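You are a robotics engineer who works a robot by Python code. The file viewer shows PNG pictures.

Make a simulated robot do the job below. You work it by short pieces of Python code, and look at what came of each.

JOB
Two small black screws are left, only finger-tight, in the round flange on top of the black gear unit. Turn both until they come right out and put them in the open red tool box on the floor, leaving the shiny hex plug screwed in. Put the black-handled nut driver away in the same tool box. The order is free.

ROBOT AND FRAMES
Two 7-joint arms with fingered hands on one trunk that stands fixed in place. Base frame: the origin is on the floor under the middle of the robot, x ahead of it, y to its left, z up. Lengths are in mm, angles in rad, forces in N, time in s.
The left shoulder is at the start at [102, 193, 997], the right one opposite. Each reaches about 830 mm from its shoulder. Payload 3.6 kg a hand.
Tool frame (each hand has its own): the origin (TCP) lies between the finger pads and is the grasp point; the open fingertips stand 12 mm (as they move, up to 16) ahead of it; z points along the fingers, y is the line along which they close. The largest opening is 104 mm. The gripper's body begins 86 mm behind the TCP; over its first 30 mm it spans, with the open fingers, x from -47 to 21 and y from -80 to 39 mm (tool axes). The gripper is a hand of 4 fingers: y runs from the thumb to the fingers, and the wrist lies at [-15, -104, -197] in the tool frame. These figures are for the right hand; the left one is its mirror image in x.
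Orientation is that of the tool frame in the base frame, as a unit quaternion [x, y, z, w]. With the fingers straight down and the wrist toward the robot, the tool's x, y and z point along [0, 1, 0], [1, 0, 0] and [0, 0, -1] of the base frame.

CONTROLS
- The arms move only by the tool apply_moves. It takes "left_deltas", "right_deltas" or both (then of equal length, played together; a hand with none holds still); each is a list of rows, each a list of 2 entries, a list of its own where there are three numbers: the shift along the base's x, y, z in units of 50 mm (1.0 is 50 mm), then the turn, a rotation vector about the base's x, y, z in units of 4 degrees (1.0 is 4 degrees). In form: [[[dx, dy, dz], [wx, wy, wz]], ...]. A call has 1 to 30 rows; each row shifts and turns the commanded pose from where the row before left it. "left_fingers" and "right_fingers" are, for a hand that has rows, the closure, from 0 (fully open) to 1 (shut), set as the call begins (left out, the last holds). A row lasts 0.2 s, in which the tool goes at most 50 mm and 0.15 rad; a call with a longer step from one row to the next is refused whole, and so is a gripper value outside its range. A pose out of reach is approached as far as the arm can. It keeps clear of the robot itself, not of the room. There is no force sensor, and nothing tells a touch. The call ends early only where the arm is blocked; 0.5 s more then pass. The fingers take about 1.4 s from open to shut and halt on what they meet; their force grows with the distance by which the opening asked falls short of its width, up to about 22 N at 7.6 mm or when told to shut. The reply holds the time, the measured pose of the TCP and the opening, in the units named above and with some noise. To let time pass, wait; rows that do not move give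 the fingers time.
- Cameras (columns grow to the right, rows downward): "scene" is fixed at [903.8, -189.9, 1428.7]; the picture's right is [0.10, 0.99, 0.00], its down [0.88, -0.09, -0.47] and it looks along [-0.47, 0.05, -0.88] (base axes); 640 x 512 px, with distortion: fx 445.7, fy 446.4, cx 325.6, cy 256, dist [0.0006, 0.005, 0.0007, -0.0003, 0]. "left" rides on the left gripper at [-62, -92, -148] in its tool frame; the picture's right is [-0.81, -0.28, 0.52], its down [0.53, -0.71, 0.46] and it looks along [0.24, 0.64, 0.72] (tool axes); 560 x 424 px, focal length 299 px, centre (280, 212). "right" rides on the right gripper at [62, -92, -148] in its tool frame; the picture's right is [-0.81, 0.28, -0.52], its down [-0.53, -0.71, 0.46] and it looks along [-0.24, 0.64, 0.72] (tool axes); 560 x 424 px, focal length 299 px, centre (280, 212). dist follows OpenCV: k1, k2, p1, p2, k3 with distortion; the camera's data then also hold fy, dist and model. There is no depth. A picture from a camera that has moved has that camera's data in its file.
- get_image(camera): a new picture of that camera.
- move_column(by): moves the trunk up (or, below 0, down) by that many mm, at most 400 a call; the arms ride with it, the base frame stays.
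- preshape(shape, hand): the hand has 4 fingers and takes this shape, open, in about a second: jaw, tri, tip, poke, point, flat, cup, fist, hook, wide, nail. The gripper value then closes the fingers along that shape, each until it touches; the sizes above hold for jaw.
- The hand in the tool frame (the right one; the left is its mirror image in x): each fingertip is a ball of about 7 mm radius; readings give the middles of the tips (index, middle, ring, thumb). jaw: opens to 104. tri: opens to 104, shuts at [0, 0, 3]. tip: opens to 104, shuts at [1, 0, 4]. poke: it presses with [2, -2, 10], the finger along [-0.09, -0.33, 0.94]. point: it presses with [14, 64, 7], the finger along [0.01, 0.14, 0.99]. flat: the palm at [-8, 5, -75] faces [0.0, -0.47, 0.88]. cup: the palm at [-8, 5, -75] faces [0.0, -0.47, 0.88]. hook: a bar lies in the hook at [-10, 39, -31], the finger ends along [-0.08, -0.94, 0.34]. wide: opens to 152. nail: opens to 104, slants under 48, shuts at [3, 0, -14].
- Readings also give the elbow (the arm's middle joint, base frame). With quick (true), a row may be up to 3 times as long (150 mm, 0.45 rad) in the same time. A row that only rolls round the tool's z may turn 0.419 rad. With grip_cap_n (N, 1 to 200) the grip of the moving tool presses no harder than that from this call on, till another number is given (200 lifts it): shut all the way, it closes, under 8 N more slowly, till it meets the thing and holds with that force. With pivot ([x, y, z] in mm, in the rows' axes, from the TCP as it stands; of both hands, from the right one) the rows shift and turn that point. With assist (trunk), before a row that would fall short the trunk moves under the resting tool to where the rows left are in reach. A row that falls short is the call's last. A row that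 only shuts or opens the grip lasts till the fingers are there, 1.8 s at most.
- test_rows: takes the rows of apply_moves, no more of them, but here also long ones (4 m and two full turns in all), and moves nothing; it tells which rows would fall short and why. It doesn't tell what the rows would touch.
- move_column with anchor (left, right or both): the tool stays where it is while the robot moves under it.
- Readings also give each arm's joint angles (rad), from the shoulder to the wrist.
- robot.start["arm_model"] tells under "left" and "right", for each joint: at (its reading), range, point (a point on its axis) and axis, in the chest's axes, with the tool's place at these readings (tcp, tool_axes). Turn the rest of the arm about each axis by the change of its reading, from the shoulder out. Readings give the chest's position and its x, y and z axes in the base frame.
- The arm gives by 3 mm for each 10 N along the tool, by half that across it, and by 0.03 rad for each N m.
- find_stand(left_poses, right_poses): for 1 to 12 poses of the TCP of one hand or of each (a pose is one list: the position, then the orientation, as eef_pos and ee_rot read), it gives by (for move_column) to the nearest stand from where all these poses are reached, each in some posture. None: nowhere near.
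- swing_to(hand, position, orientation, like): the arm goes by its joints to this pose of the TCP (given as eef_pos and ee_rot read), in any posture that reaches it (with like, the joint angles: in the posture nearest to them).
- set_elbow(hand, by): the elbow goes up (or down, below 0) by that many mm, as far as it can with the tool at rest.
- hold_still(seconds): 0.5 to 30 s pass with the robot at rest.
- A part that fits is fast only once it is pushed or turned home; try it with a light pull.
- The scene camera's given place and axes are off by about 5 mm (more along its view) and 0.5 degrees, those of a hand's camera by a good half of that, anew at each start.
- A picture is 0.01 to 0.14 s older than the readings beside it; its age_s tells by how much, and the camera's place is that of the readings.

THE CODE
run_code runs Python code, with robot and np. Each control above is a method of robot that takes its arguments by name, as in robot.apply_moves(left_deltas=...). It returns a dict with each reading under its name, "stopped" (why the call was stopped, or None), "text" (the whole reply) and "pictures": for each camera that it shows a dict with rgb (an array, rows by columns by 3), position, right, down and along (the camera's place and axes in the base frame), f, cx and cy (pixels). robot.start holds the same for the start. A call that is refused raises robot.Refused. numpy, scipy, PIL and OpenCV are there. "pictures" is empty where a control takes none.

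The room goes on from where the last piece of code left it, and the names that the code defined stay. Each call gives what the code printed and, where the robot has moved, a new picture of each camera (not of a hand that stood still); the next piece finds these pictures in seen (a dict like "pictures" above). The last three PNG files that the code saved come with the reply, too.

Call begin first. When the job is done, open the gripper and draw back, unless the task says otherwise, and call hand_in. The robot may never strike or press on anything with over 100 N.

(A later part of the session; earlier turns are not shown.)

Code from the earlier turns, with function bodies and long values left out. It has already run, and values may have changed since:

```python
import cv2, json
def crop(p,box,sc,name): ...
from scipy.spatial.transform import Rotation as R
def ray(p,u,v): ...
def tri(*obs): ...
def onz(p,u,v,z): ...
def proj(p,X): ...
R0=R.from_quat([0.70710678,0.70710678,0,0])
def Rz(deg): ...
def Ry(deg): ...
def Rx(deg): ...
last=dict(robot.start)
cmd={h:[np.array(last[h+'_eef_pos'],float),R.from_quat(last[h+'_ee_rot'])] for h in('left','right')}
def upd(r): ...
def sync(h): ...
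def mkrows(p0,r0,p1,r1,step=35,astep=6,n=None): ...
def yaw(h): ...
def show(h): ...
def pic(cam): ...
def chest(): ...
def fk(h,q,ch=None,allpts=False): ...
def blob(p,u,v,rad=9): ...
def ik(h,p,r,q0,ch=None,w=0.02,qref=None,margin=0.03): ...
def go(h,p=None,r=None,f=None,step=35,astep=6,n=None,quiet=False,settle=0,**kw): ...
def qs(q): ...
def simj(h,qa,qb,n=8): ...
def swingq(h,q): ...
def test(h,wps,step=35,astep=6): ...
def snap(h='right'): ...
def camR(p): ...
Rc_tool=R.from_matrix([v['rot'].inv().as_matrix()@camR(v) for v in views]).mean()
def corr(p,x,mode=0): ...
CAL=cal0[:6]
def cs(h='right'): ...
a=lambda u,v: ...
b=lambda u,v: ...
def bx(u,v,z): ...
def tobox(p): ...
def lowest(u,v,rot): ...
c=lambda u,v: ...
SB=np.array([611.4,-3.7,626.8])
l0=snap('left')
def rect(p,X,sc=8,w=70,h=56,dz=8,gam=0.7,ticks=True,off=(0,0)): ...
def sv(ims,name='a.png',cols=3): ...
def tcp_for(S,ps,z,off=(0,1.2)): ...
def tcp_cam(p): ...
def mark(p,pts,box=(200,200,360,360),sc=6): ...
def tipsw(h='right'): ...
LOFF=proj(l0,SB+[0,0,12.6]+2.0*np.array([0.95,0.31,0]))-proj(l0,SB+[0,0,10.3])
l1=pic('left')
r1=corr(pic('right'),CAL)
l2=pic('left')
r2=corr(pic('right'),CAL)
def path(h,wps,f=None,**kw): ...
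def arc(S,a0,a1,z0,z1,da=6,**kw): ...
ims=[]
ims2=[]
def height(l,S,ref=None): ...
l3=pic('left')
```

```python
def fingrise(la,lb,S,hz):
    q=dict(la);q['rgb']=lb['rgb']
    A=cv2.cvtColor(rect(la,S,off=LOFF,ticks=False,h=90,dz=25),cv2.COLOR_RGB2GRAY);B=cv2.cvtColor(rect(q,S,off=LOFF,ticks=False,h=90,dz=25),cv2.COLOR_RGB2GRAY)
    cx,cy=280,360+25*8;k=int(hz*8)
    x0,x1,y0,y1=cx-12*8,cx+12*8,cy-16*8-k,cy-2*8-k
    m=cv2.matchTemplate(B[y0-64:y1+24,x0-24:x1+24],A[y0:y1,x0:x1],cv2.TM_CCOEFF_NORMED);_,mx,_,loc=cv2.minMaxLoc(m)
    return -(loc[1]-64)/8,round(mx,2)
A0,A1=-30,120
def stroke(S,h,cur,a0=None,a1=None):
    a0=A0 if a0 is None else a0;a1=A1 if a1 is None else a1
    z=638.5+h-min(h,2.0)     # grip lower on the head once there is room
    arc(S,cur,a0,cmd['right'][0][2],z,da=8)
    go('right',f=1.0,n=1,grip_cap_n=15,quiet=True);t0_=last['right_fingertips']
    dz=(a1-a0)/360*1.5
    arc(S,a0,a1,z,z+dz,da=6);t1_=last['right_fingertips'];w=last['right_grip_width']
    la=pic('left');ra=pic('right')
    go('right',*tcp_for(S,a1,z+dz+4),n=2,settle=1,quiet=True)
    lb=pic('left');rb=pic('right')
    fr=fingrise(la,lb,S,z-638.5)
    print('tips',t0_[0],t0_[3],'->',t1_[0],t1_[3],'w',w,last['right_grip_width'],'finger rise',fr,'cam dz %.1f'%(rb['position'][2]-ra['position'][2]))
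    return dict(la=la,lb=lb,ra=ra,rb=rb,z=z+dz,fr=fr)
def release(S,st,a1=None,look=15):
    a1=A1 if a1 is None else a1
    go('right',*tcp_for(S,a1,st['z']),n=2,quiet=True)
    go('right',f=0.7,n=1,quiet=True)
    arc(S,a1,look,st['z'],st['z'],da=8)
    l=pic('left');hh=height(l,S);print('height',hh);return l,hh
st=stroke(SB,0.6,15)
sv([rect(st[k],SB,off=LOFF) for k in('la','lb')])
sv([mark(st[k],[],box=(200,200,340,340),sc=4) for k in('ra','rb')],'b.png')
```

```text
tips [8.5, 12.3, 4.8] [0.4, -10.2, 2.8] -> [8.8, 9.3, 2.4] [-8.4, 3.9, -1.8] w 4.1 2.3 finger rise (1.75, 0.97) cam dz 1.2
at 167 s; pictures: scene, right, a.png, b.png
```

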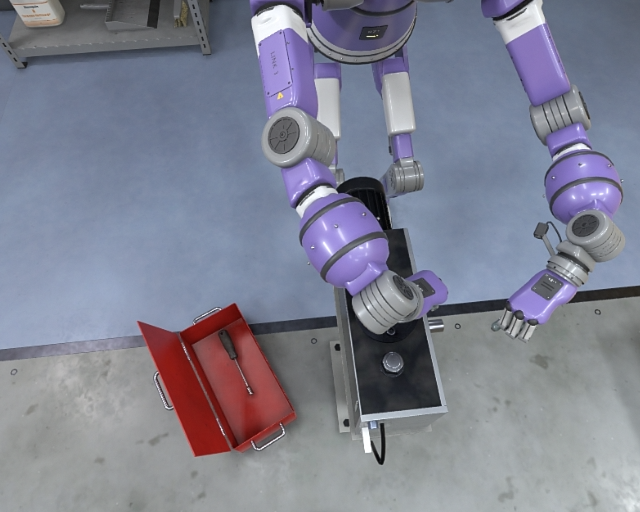

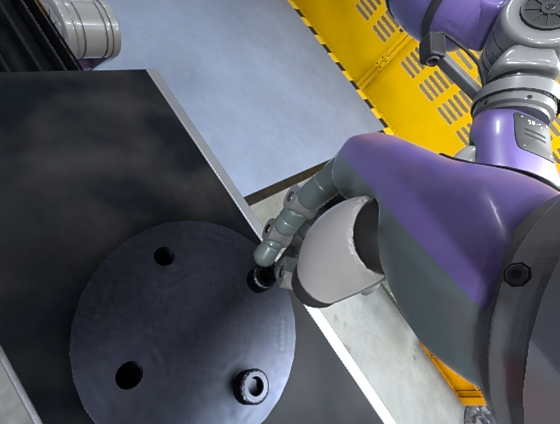

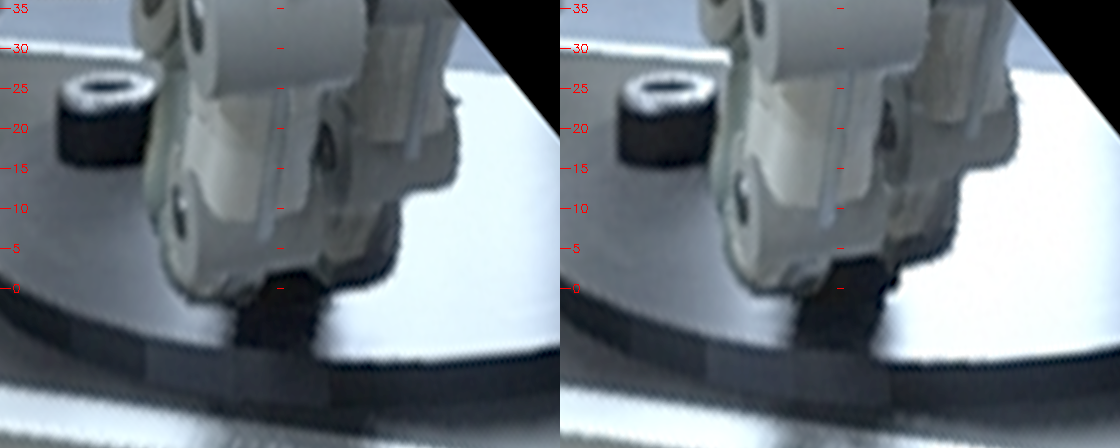

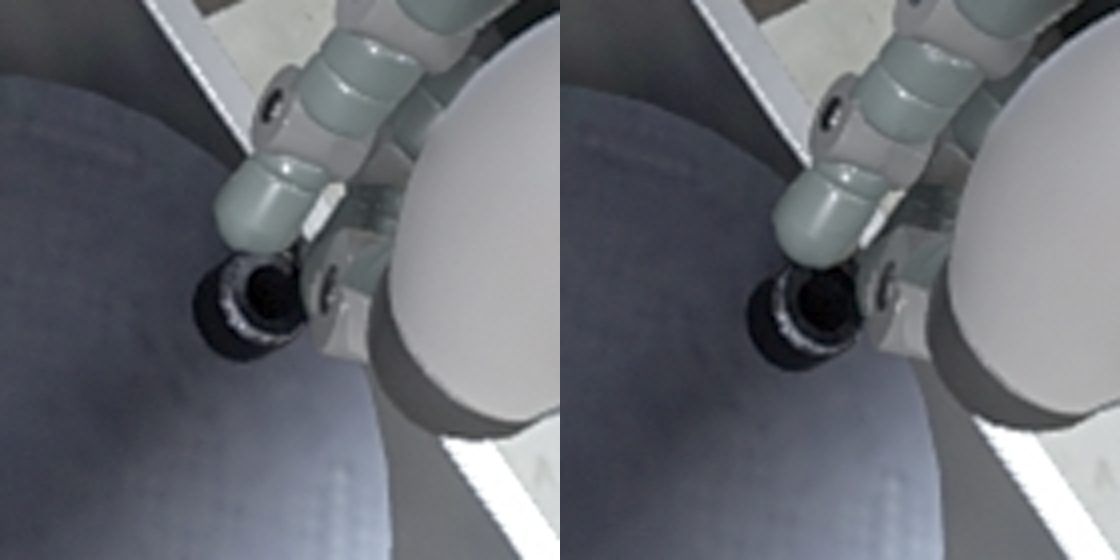

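```python
show('right');print(tcp_cam(st['ra']),tcp_cam(st['rb']))
go('right',f=0.65,n=1)
print(tcp_cam(pic('right')),last['right_fingertips'])
print(last['text'])
```

```text
right t 166.8 pos [611.8  -0.4 643.6] cmd [612.   -4.7 643.1] rerr [ 0.1 -0.1 -0.2] yaw 119.8 w 2.3 q [1.89, 0.04, -1.03, 0.55, 1.59, -1.58, -1.68] elb [ 406.7 -183.8  873.2]
[613.8  -0.3 642.1] [612.1   0.6 643.1]
right t 167.8 pos [611.9  -4.6 640.9] cmd [612.   -4.7 643.1] rerr [ 0.  -0.1 -0.3] yaw 119.7 w 38.4 q [1.89, 0.05, -1.03, 0.55, 1.58, -1.58, -1.68] elb [ 405.  -180.5  871.5]
[613.5  -3.2 641.3] [[8.2, 25.5, 3.6], [-8.7, 24.6, 3.8], [-25.1, -7.0, -54.6], [-0.4, -28.0, 3.2]]
time: 167.8
left_eef_pos: [690.8, 157.6, 646.0]
left_ee_rot: [0.936, 0.256, 0.183, 0.158]
left_grip_width: 96.3
left_shape: fist
left_fingertips: [[-6.1, -4.8, -58.4], [9.4, -7.4, -57.8], [25.2, -8.5, -62.3], [-20.6, 19.0, -19.0]]
left_joint angles: [1.318, 0.536, -0.464, 1.3, 1.408, -0.857, -1.127]
left_elbow: [292.2, 341.3, 765.0]
right_eef_pos: [611.9, -4.6, 640.9]
right_ee_rot: [-0.256, 0.967, 0.0, 0.001]
right_grip_width: 38.4
right_shape: tri
right_fingertips: [[8.2, 25.5, 3.6], [-8.7, 24.6, 3.8], [-25.1, -7.0, -54.6], [-0.4, -28.0, 3.2]]
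right_joint angles: [1.89, 0.049, -1.028, 0.553, 1.583, -1.58, -1.684]
right_elbow: [405.0, -180.5, 871.5]
right joints allow a turn about the tool's z of: [3.84, 0.0]
trunk travel left (down, up): [-200.0, 336.0]
chest position: [93.4, 0.4, 984.8]
chest axes: [[0.7725, 0.0, -0.635], [0.0, 1.0, 0.0], [0.635, 0.0, 0.7725]]
at 168 s; pictures: scene, right
```

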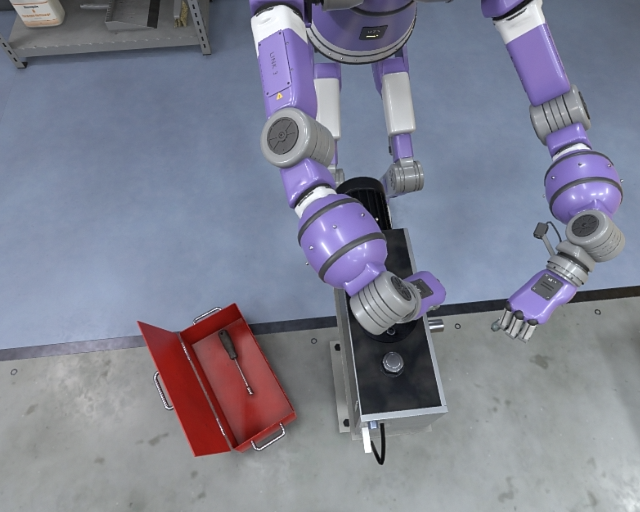

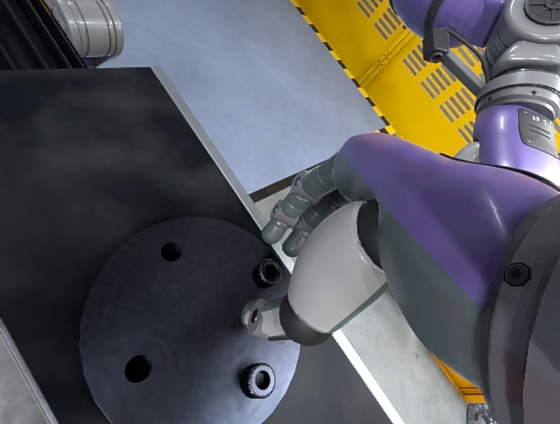

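```python
go('right',*tcp_for(SB,120,640),f=0.7,n=1,quiet=True)
arc(SB,120,15,640,639,da=8)
l3=pic('left');print(height(l3,SB))
arc(SB,15,-30,639,637.7,da=8);go('right',n=1)
go('right',f=1.0,n=1,grip_cap_n=10);print(last['right_fingertips'])
ims=[rect(l3,SB,off=LOFF),rect(pic('left'),SB,off=LOFF)]
for a0,a1 in((-30,20),(20,70),(70,115)):
    arc(SB,a0,a1,637.7,637.7,da=5);show('right');print(last['right_fingertips'])
    ims.append(rect(pic('left'),SB,off=LOFF))
sv(ims)
```

```text
[0.12, 0.62, 0.99, -0.12, -0.12, 0.96]
right t 173.8 pos [609.7  -2.2 637.8] cmd [610.4  -3.1 637.7] rerr [-0.2  0.  -0.4] yaw -30.4 w 31.4 q [1.55, 0.1, -1.03, 1.47, 0.13, -1.79, 1.42] elb [ 354.9 -197.7  776.8]
right t 174.5 pos [610.1  -1.9 638.5] cmd [610.4  -3.1 637.7] rerr [-0.1  0.1 -0.3] yaw -30.3 w 18.1 q [1.55, 0.1, -1.03, 1.47, 0.13, -1.8, 1.42] elb [ 354.9 -197.7  776.8]
[[8.7, 15.7, 4.6], [-9.3, 15.4, 4.0], [-25.1, -7.4, -55.3], [0.2, -18.8, 4.3]]
right t 177.1 pos [610.2  -5.4 637.7] cmd [610.3  -4.1 637.7] rerr [-0.3  0.1 -0.6] yaw 19.4 w 11.6 q [1.58, 0.38, -1.08, 1.64, 0.54, -1.28, 0.71] elb [ 353.5 -284.3  794.1]
[[9.2, 12.8, 2.6], [-9.1, 10.2, 3.1], [-24.7, -3.3, -65.4], [0.0, -12.1, 1.7]]
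right t 179.6 pos [613.4  -5.7 638.2] cmd [611.   -4.8 637.7] rerr [-0.2 -0.4 -0.6] yaw 69.4 w 7.2 q [1.7, 0.41, -1.07, 1.34, 1.3, -1.08, -0.5] elb [ 365.3 -289.5  825. ]
[[8.8, 11.8, 4.5], [-8.9, 8.5, 2.6], [-24.7, -3.3, -65.4], [-2.9, -10.7, 1.7]]
right t 181.7 pos [613.8  -4.8 637. ] cmd [611.9  -4.8 637.7] rerr [ 0.2 -0.4 -0.5] yaw 114.5 w 8.3 q [1.86, 0.12, -1.07, 0.69, 1.63, -1.5, -1.56] elb [ 403.8 -205.3  862.7]
[[8.5, 11.6, 4.5], [-10.1, 8.5, 2.6], [-24.7, -3.3, -65.4], [0.1, -11.6, 2.6]]
at 182 s; pictures: scene, right, a.png
```

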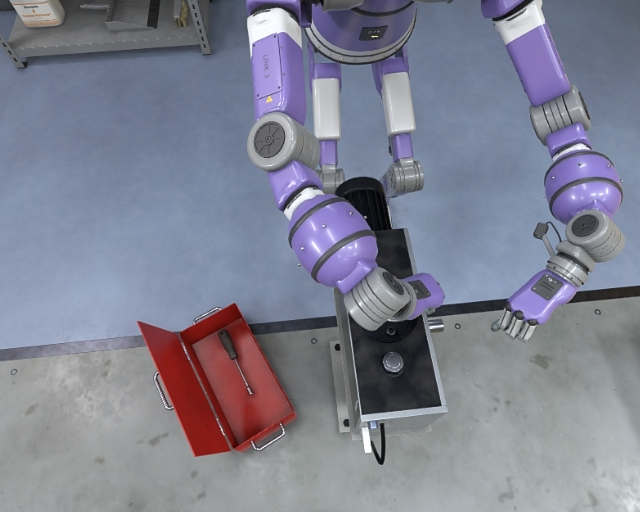

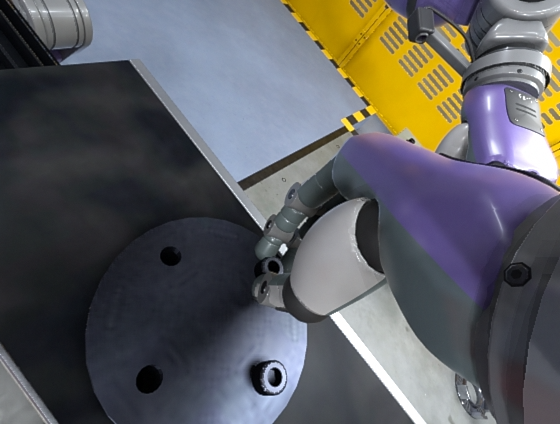

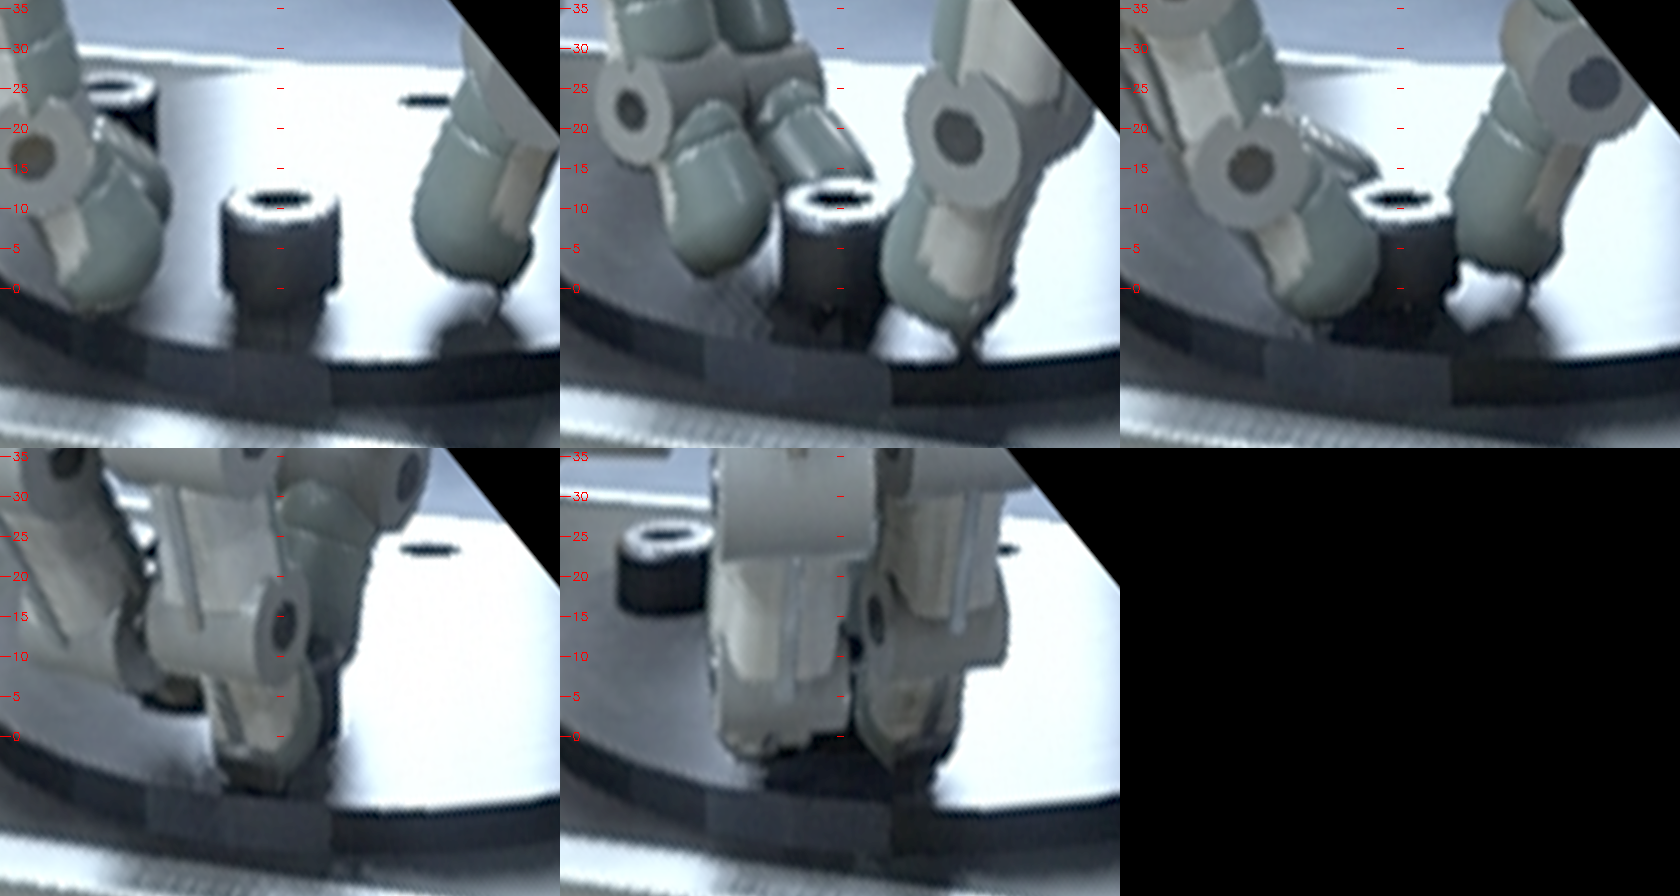

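```python
la=pic('left');ra=pic('right')
go('right',*tcp_for(SB,115,641.2),n=2,settle=1)
lb=pic('left');rb=pic('right');print(fingrise(la,lb,SB,0),last['right_fingertips'])
sv([rect(k,SB,off=LOFF) for k in(la,lb)])
sv([mark(k,[],box=(200,200,340,340),sc=4) for k in(ra,rb)],'b.png')
```

```text
right t 182.3 pos [614.1  -4.7 637.2] cmd [611.9  -4.8 641.2] rerr [ 0.2 -0.3 -0.4] yaw 114.6 w 8.9 q [1.87, 0.12, -1.07, 0.68, 1.63, -1.51, -1.56] elb [ 403.9 -205.8  865.6]
(0.625, 0.89) [[8.5, 11.6, 4.5], [-8.5, 9.9, 2.9], [-24.7, -3.3, -65.4], [-0.1, -10.7, 2.5]]
at 182 s; pictures: scene, a.png, b.png
```

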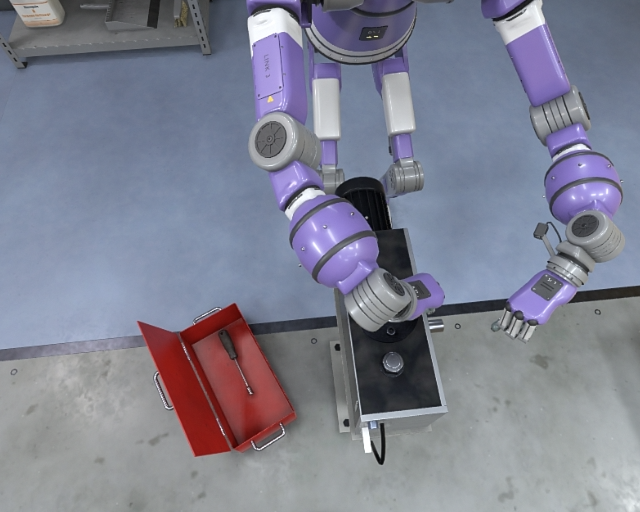

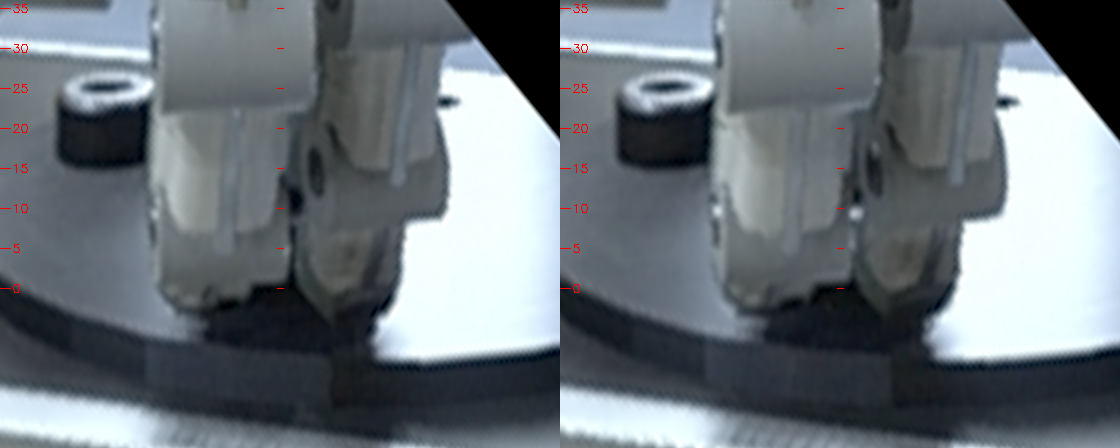

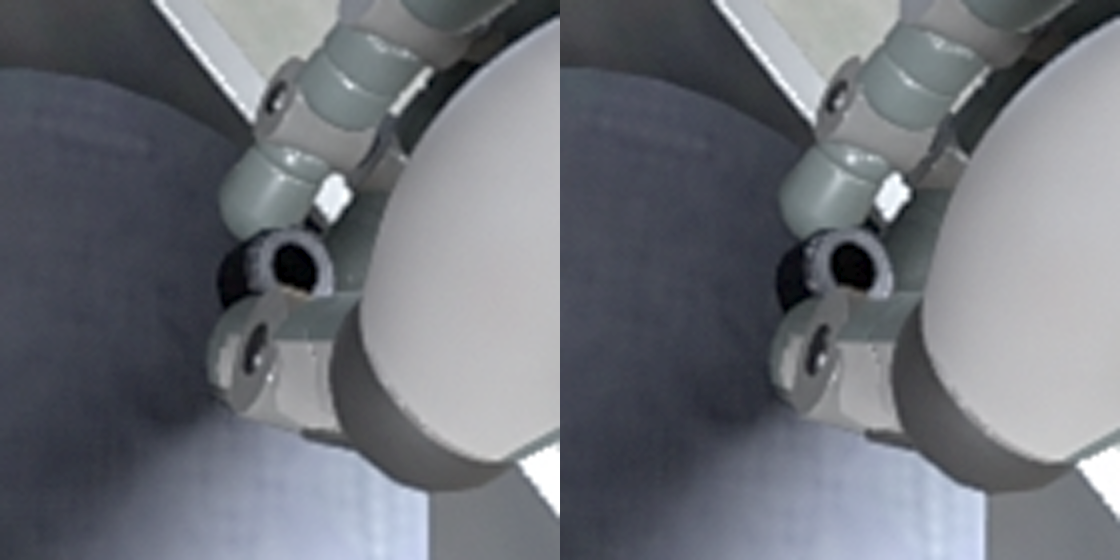

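```python
go('right',*tcp_for(SB,115,639),n=1,quiet=True)
go('right',f=0.7,n=1,quiet=True)
cal_imgs=[]
cur=115
for a_ in (115,85,55,25,-5,-30,15):
    if a_!=cur: arc(SB,cur,a_,640,640,da=6)
    else: go('right',*tcp_for(SB,115,640),n=1,quiet=True)
    cur=a_
    p=pic('right');l=pic('left');cal_imgs.append((a_,p,l,cmd['right'][0].copy(),np.array(last['right_eef_pos'])))
    print(a_,'eef-cmd',np.array(last['right_eef_pos'])-cmd['right'][0],'cam-cmd',tcp_cam(p)-cmd['right'][0])
print(height(l,SB))
def nomcam(tcp,rot):
    C=(rot*Rc_tool).as_matrix()
    return corr(dict(position=tcp+rot.apply([62.6,-92.3,-148.3]),right=C[:,0],down=C[:,1],along=C[:,2],f=298.8,cx=280.,cy=212.),CAL)
ims=[]
for a_,p,l,c_,e_ in cal_imgs:
    q=nomcam(c_,Rz(a_)*R0);q['rgb']=p['rgb']
    ims.append(mark(q,[SB+[0,0,11.5]],box=(240,230,310,310),sc=5))
sv(ims,cols=4);sv([rect(c_[2],SB,off=LOFF,sc=6) for c_ in cal_imgs],'b.png',cols=4)
```

```text
115 eef-cmd [-0.3 -0.5 -1.9] cam-cmd [ 0.4  0.5 -2.8]
85 eef-cmd [ 0.4 -0.1 -1.9] cam-cmd [ 0.5  0.6 -2.3]
55 eef-cmd [-0.1  0.2  0.1] cam-cmd [ 0.7  1.2 -2.1]
25 eef-cmd [ 0.4 -0.4 -0.3] cam-cmd [ 0.8 -0.1 -1.3]
-5 eef-cmd [ 1.2  0.1 -0.8] cam-cmd [ 0.4 -0.6 -2.4]
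-30 eef-cmd [-0.2 -0.8 -1.5] cam-cmd [-1.3 -3.  -1.1]
15 eef-cmd [ 1.3  0.3 -2.1] cam-cmd [-0.9 -0.4 -2.4]
[0.25, 0.62, 0.98, 0.0, 0.0, 0.96]
at 195 s; pictures: scene, right, a.png, b.png
```

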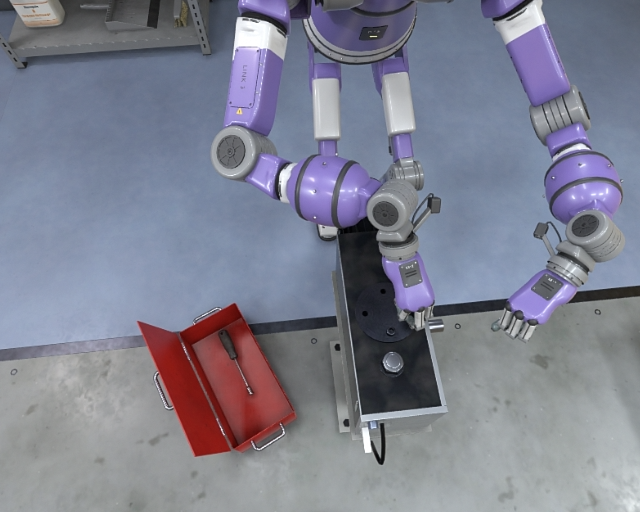

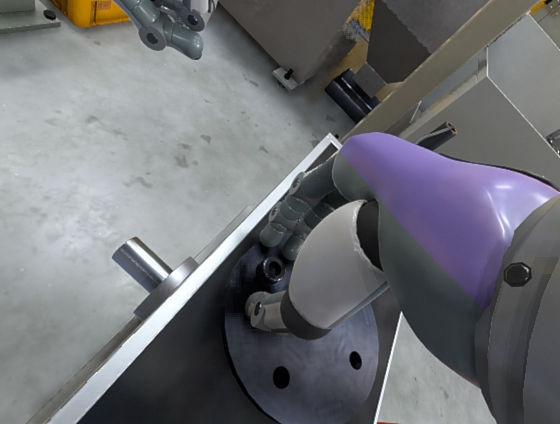

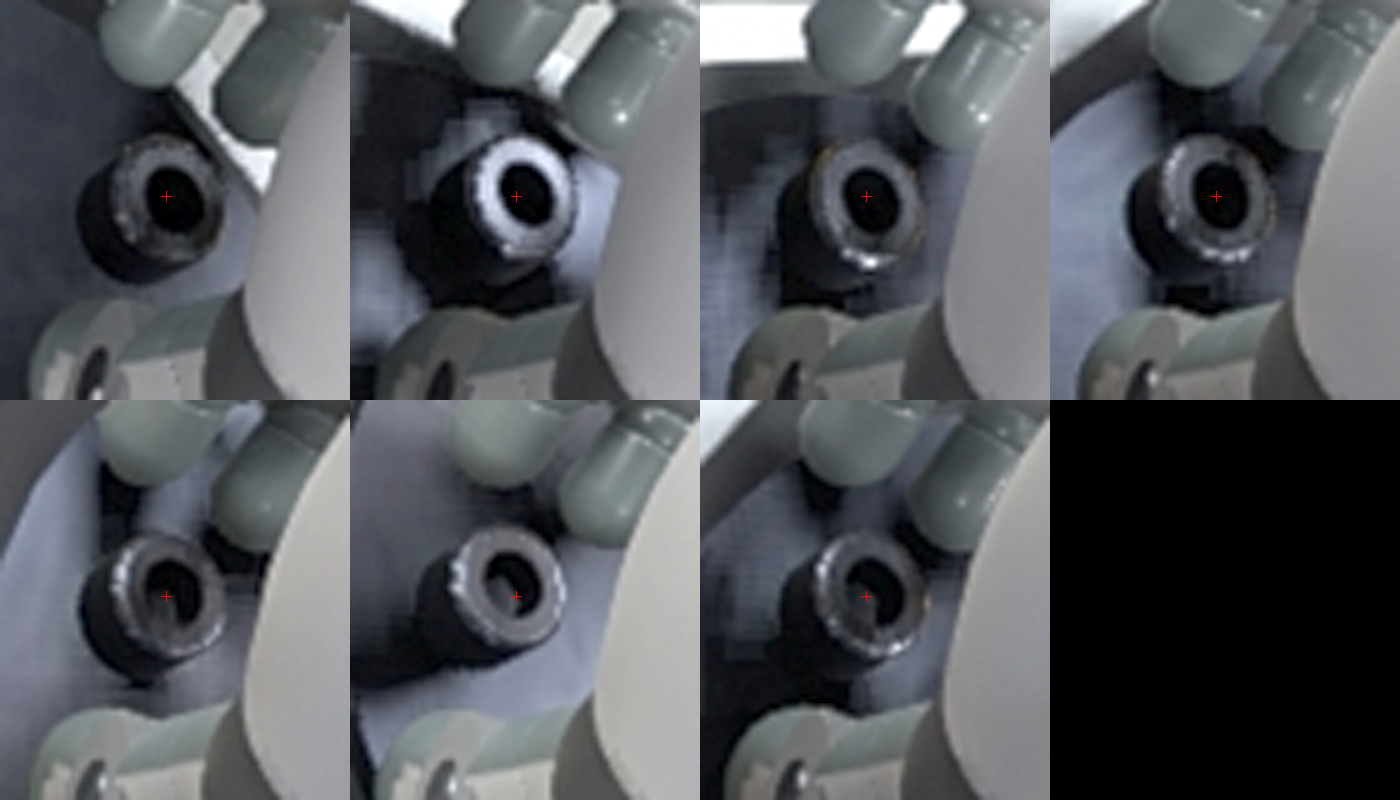

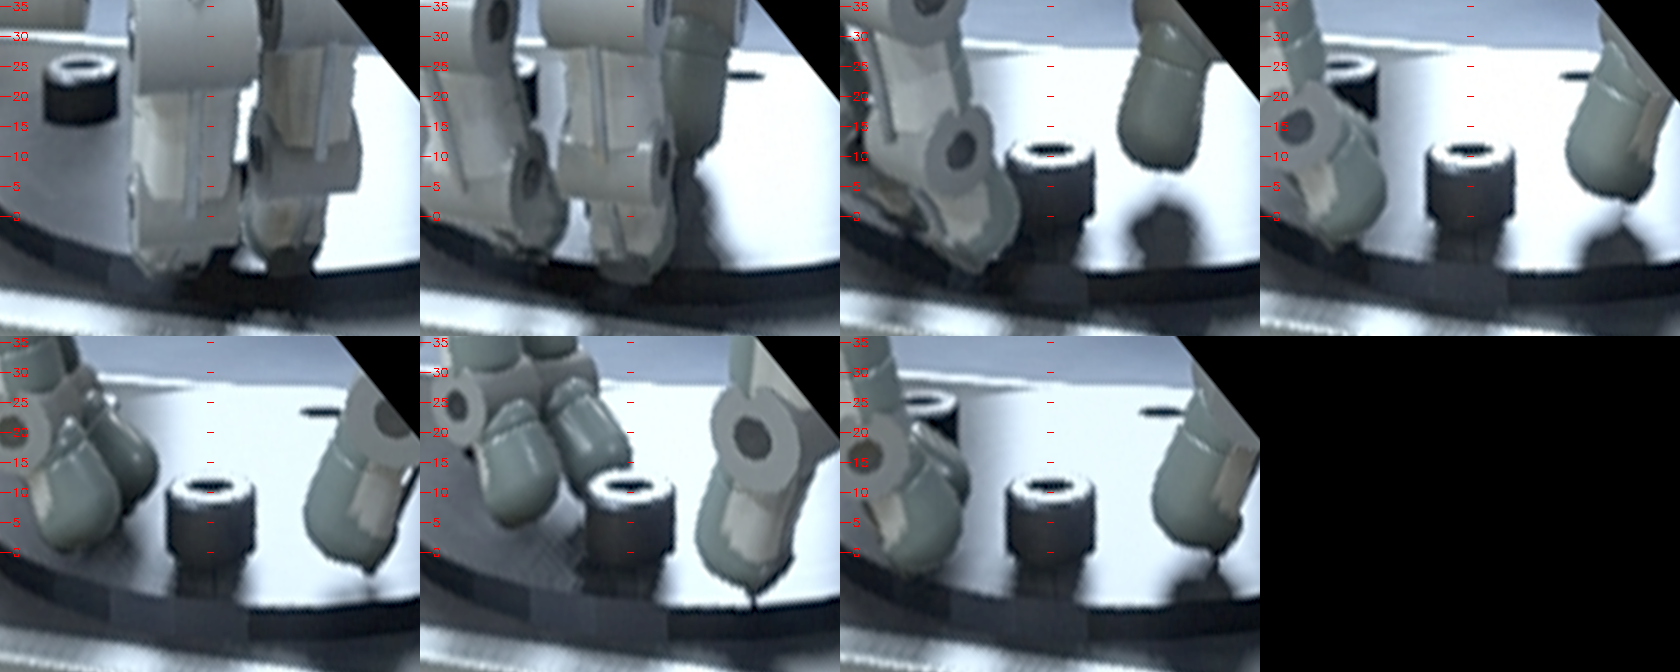

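```python
ZOFF=1.9
arc(SB,15,-15,640,638.4+ZOFF,da=6)
go('right',f=1.0,n=1,grip_cap_n=15,settle=2);print(last['right_fingertips'])
ims=[rect(pic('left'),SB,off=LOFF,sc=6)];ims2=[]
cur=-15
for a_ in (0,15,30,45,75):
    arc(SB,cur,a_,638.4+ZOFF,638.4+ZOFF,da=5);cur=a_
    l=pic('left');p=pic('right')
    print(a_,'eef-cmd',np.array(last['right_eef_pos'])-cmd['right'][0],'cam-cmd',tcp_cam(p)-cmd['right'][0],last['right_grip_width'],[last['right_fingertips'][i] for i in(0,1,3)],height(l,SB)[:3])
    ims.append(rect(l,SB,off=LOFF,sc=6));ims2.append(mark(p,[],box=(240,230,310,310),sc=4))
sv(ims,cols=3);sv(ims2,'b.png',cols=5)
```

```text
right t 198.5 pos [610.1  -3.9 638.5] cmd [610.2  -3.4 640.3] rerr [ 0.   0.  -0.1] yaw -15.1 w 7.5 q [1.57, 0.22, -1.08, 1.57, 0.24, -1.64, 1.26] elb [ 356.4 -235.2  783.2]
[[9.3, 11.5, 4.1], [-8.8, 8.6, 4.3], [-24.5, -6.3, -61.9], [0.6, -12.3, 1.7]]
0 eef-cmd [-0.4 -3.1 -2.4] cam-cmd [ 0.  -2.5 -1.6] 7.8 [[9.3, 11.5, 4.1], [-9.2, 7.9, 3.3], [3.2, -11.6, 2.0]] [0.0, 0.62, 0.9]
15 eef-cmd [-0.5 -2.9 -2.2] cam-cmd [ 0.  -2.5 -2.3] 6.6 [[9.3, 11.5, 4.1], [-10.1, 6.9, 2.9], [1.9, -10.5, 2.3]] [0.12, 0.62, 0.81]
30 eef-cmd [ 0.7 -4.1 -2.4] cam-cmd [ 2.3 -2.1 -2.3] 6.1 [[9.3, 11.5, 4.1], [-8.4, 6.5, 3.2], [1.9, -10.5, 2.3]] [0.12, 0.75, 0.75]
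45 eef-cmd [ 2.4 -2.1 -1.9] cam-cmd [ 3.8 -0.8 -0.6] 5.0 [[9.4, 11.0, 3.6], [-9.2, 5.1, 3.0], [-8.4, -5.6, 0.3]] [-3.75, 10.75, 0.44]
75 eef-cmd [ 5.5 -0.5  1.7] cam-cmd [ 4.1 -0.9  0.9] 1.3 [[9.2, 10.8, 5.6], [-9.0, 0.3, 1.2], [-5.4, -8.1, 0.9]] [-4.75, 6.62, 0.69]
at 204 s; pictures: scene, right, a.png, b.png
```

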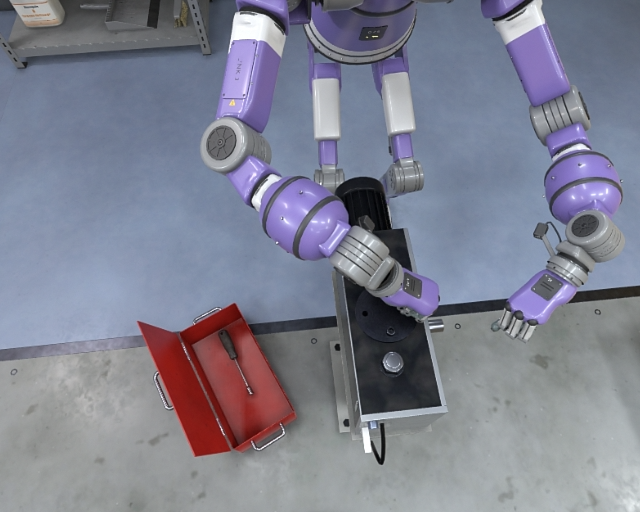

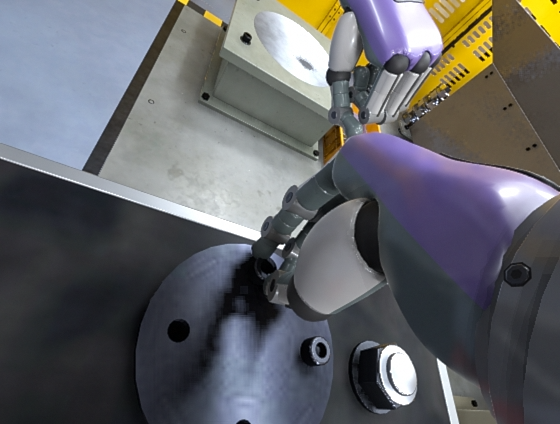

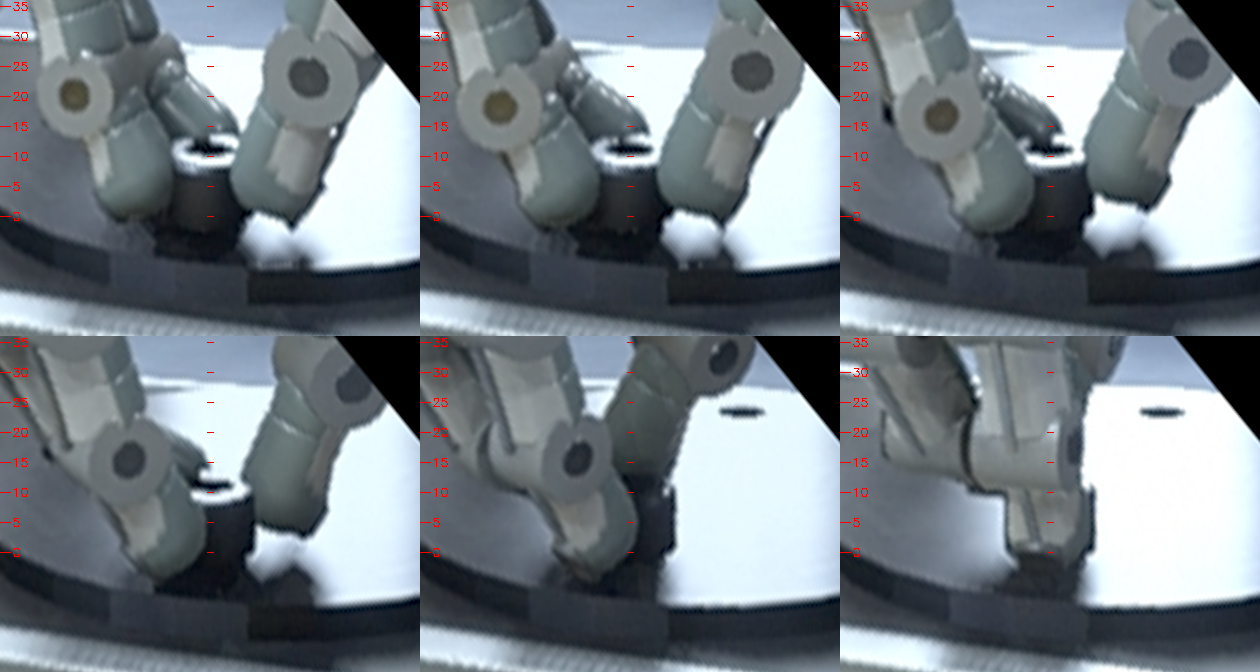

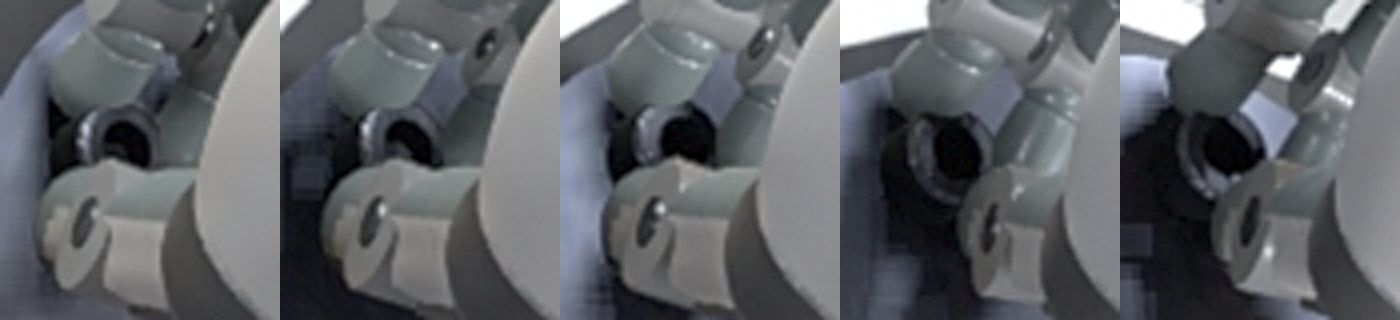

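```python
go('right',f=0.68,n=1)
def errs(p=None):
    p=p or pic('right');rot=cmd['right'][1]
    e1=rot.inv().apply(np.array(last['right_eef_pos'])-cmd['right'][0]);e2=rot.inv().apply(tcp_cam(p)-cmd['right'][0])
    er=np.degrees((R.from_quat(last['right_ee_rot'])*rot.inv()).as_rotvec())[2]
    return 'tool-frame err eef %s cam %s rz %.2f'%(e1,e2,er)
cur=75;ims=[]
for a_ in (15,-15,0,15,30,45,75,100):
    arc(SB,cur,a_,641,641,da=5);cur=a_
    p=pic('right');print(a_,errs(p), height(pic('left'),SB)[:3] if a_==15 else '')
    q=nomcam(cmd['right'][0]-[0,0,ZOFF],Rz(a_)*R0);q['rgb']=p['rgb']
    ims.append(mark(q,[SB+[0,0,11]],box=(240,230,310,310),sc=5))
sv(ims,cols=4)
```

```text
right t 205.8 pos [611.   -3.  637.5] cmd [611.1  -4.9 640.3] rerr [-0.1  0.1 -0.2] yaw 74.8 w 33.3 q [1.73, 0.39, -1.11, 1.29, 1.39, -1.1, -0.62] elb [ 376.3 -289.9  830.8]
15 tool-frame err eef [-0.3  1.   1.6] cam [-0.7 -0.4  2.3] rz -0.30 [0.12, 1.0, 0.99]
-15 tool-frame err eef [-0.1  0.9  1.8] cam [-0.5 -1.1  1.9] rz -0.11 
0 tool-frame err eef [0.  1.  1.9] cam [0.  0.3 2.1] rz -0.32 
15 tool-frame err eef [0.1 0.8 2.1] cam [ 0.7 -0.5  2.2] rz -0.21 [0.12, 0.75, 0.98]
30 tool-frame err eef [-0.3 -1.1  1.3] cam [-0.5 -0.7  0.2] rz -0.26 
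45 tool-frame err eef [-0.1  0.6  1.4] cam [-0.1  0.2  2.3] rz 0.08 
75 tool-frame err eef [-1.1 -0.1  0.7] cam [-1.4 -0.5  0.9] rz -0.17 
100 tool-frame err eef [-0.7  0.2  2.4] cam [-1.6 -0.   2.4] rz -0.13
at 217 s; pictures: scene, right, a.png
```

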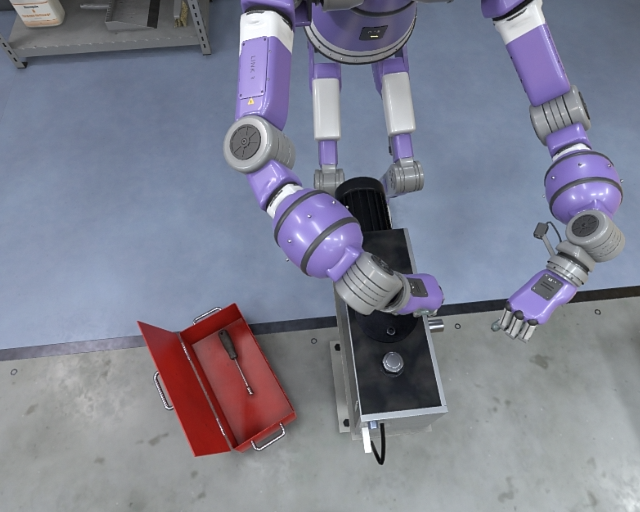

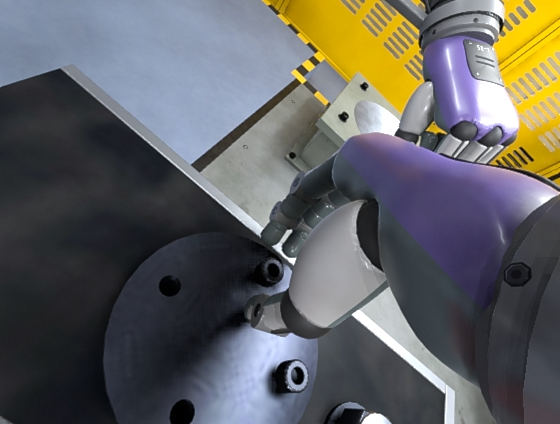

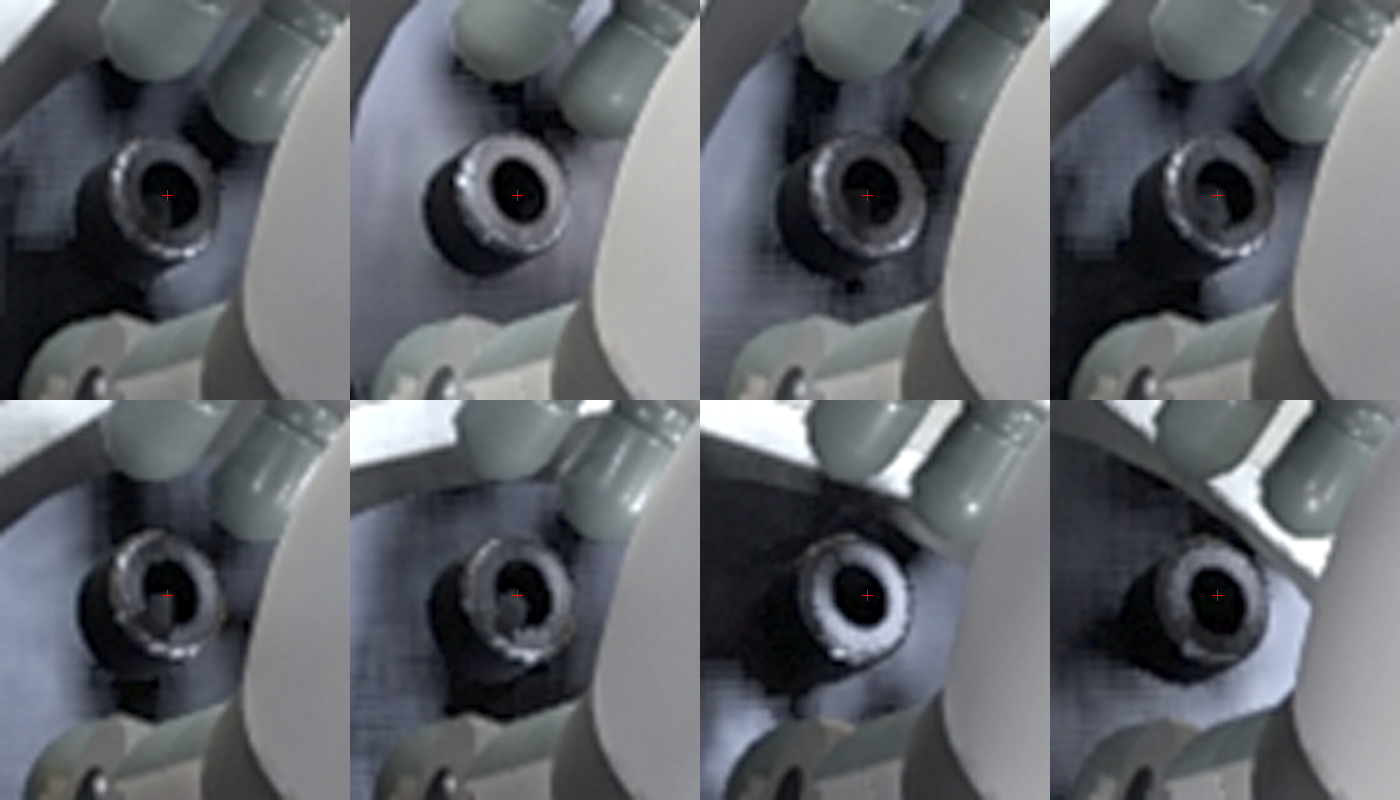

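```python
def arc(S,a0,a1,z0,z1,da=6,off=(0,1.2),**kw):
    n=int(max(1,np.ceil(abs(a1-a0)/da)))
    return path('right',[tcp_for(S,a0+(a1-a0)*k/n,z0+(z1-z0)*k/n,off) for k in range(1,n+1)],**kw)
def tips(): return np.array(last['right_fingertips'])[[0,1,3]]
def stroke(S,cur,z,a0=-30,a1=115,bias=1.2,cap=15,seg=15,verbose=True,rise=True):
    arc(S,cur,a0,cmd['right'][0][2],z,da=8,off=(-bias,0.8));
    go('right',f=1.0,n=1,grip_cap_n=cap,settle=1,quiet=True)
    a=a0;zz=z;ok=True
    while True:
        t=tips();xs=(t[0,1]-t[1,1])/1.8
        e1=cmd['right'][1].inv().apply(np.array(last['right_eef_pos'])-cmd['right'][0])
        if verbose: print('%4d'%a,'bias %.1f xs %.1f'%(bias,xs),'w',last['right_grip_width'],t.ravel(),'err',e1)
        if abs(t[2,0]-xs)>6 or last['right_grip_width']<4.5 or t[2,2]<0: ok=False;break
        if a>=a1: break
        bias=float(np.clip(bias+0.35*(xs+0.3),-1,4))
        an=min(a+seg,a1);zn=zz+(an-a)/240*rise
        arc(S,a,an,zz,zn,da=5,off=(-bias,0.8));a,zz=an,zn
    return dict(a=a,z=zz,ok=ok,bias=bias)
st=stroke(SB,100,638.3+ZOFF,rise=False);print(st)
sv([mark(pic('right'),[],box=(200,200,340,340),sc=4),cv2.resize(rect(pic('left'),SB,off=LOFF),(700,560))])
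```

```text
-30 bias 1.2 xs -1.0 w 8.9 [  8.5  11.2   3.3  -9.4  13.    3.7   0.9 -10.3   3.1] err [-0.4 -1.5  0.1]
 -15 bias 1.0 xs -0.8 w 6.4 [  9.4   9.8   4.2  -9.1  11.3   4.    1.4 -10.7   3.4] err [ 0.2 -1.8  1.3]
   0 bias 0.8 xs -0.8 w 5.3 [ 9.4  9.8  4.2 -9.1 11.3  4.   2.9 -8.9  2.8] err [ 1.1 -1.8  1.3]
  15 bias 0.6 xs -1.4 w 6.2 [  8.5   9.2   2.9  -8.   11.7   3.4   2.6 -10.3   3.3] err [ 2.1 -1.1  1.5]
  30 bias 0.2 xs -2.0 w 7.0 [  9.4   8.1   1.9  -8.   11.7   3.4   2.6 -10.3   3.3] err [ 1.4 -1.4  1. ]
  45 bias -0.4 xs -1.5 w 7.9 [  9.    9.    1.6  -8.   11.7   3.4   2.6 -10.3   3.3] err [ 2.4 -0.1  1. ]
  60 bias -0.8 xs -1.6 w 7.9 [  9.5   8.8   3.1  -8.   11.7   3.4   2.6 -10.3   3.3] err [ 1.5 -0.5  1. ]
  75 bias -1.0 xs -0.7 w 7.8 [  8.9  10.4   3.4  -8.   11.7   3.4   0.5 -10.3   3. ] err [ 1.4 -1.4  0.8]
  90 bias -1.0 xs -0.7 w 7.8 [  8.9  10.4   3.4  -8.   11.7   3.4   0.5 -10.3   3. ] err [ 1.4 -1.6  0.6]
 105 bias -1.0 xs -0.1 w 6.2 [ 8.9 10.4  3.4 -8.5 10.5  3.  -8.   1.  -2.2] err [-2.4  1.9 -0. ]
{'a': 105, 'z': 640.1999999999999, 'ok': False, 'bias': -1.0}
at 232 s; pictures: scene, right, a.png
```

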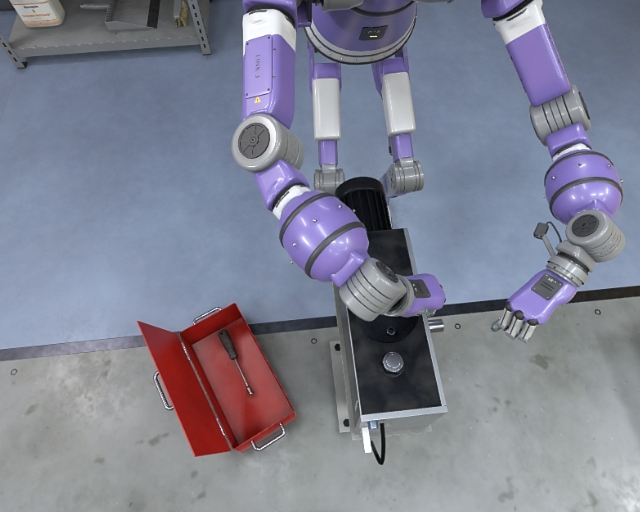

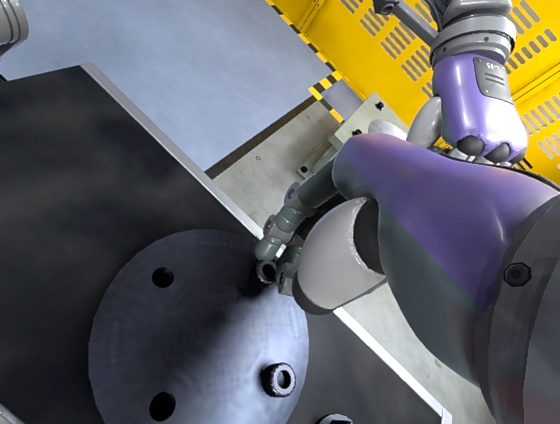

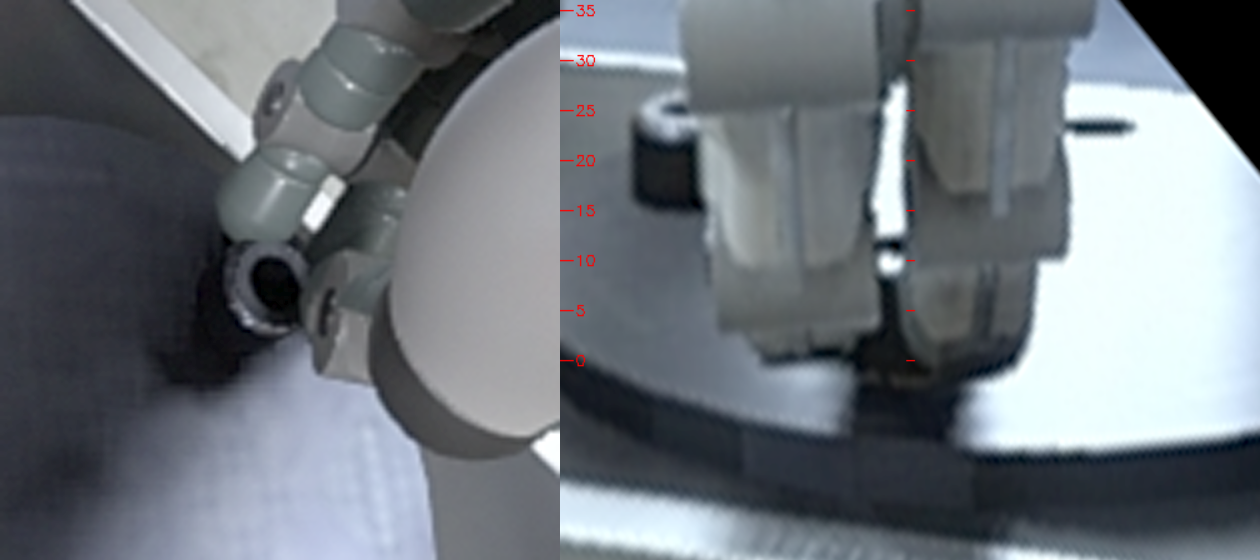

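```python
def stroke(S,cur,z,a0=-30,a1=115,bias=1.0,cap=15,seg=25,verbose=True,rise=True,yo=0.5):
    arc(S,cur,a0,cmd['right'][0][2],z,da=8,off=(-bias,yo));
    go('right',f=1.0,n=1,grip_cap_n=cap,settle=1,quiet=True)
    a=a0;zz=z;ok=True
    while True:
        t=tips();xs=(t[0,1]-t[1,1])/1.8
        e1=cmd['right'][1].inv().apply(np.array(last['right_eef_pos'])-cmd['right'][0])
        if verbose: print('%4d'%a,'bias %.1f xs %.1f'%(bias,xs),'w',last['right_grip_width'],t.ravel(),'err',e1)
        if abs(t[2,0]-xs)>7 or t[2,0]<-3.5 or last['right_grip_width']<4 or t[2,2]<0: ok=False;break
        if a>=a1: break
        if xs>-0.3: bias=min(bias+0.6,2.5)
        elif xs<-2.0: bias=max(bias-0.3,0.5)
        an=min(a+seg,a1);zn=zz+(an-a)/240*rise
        arc(S,a,an,zz,zn,da=5,off=(-bias,yo));a,zz=an,zn
    return dict(a=a,z=zz,ok=ok,bias=bias,off=(-bias,yo))
def back(S,st,look=15):
    go('right',f=0.68,n=1,quiet=True)
    arc(S,st['a'],look,st['z'],st['z']+0.5,da=8)
    l=pic('left');hh=height(l,S);print('height',hh);return l,hh[1]-hh[4]
l,h=back(SB,st);ims=[rect(l,SB,off=LOFF)]
st=stroke(SB,15,638.3+ZOFF,rise=False);print(st)
def pull(S,st,d=4):
    la=pic('left');ra=pic('right')
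    go('right',*tcp_for(S,st['a'],st['z']+d,st['off']),n=2,settle=1,quiet=True)
    lb=pic('left');rb=pic('right')
    fr=fingrise(la,lb,S,st['z']-ZOFF-638.5);print('pull: finger rise',fr,'w',last['right_grip_width'],tips().ravel(),'cam dz %.1f'%(rb['position'][2]-ra['position'][2]))
    return fr[0],la,lb,ra,rb
fr,la,lb,ra,rb=pull(SB,st)
sv(ims+[rect(k,SB,off=LOFF) for k in(la,lb)]);sv([mark(k,[],box=(200,200,340,340),sc=4) for k in(ra,rb)],'b.png')
```

```text
height [0.12, 1.0, 0.99, 0.12, 0.0, 0.97]
 -30 bias 1.0 xs -2.3 w 5.8 [  9.8   6.9   3.7  -9.6  11.    4.6   0.3 -11.6   3. ] err [ 1.1 -1.6  0.4]
  -5 bias 0.7 xs -0.2 w 5.7 [ 10.1   8.1   3.5  -9.6   8.5   3.3   4.2 -11.5   3.2] err [0.1 0.  0.6]
  20 bias 1.3 xs -4.2 w 6.6 [ 8.   4.5  3.2 -9.5 12.   3.2  3.2 -9.9  1.3] err [ 2.5 -0.2  1.8]
{'a': 20, 'z': 640.1999999999999, 'ok': False, 'bias': 1.2999999999999998, 'off': (-1.2999999999999998, 0.5)}
pull: finger rise (0.625, 0.95) w 5.2 [  8.    4.5   3.2  -8.9  12.7   4.    2.  -10.6   2.5] cam dz 0.8
at 243 s; pictures: scene, right, a.png, b.png
```

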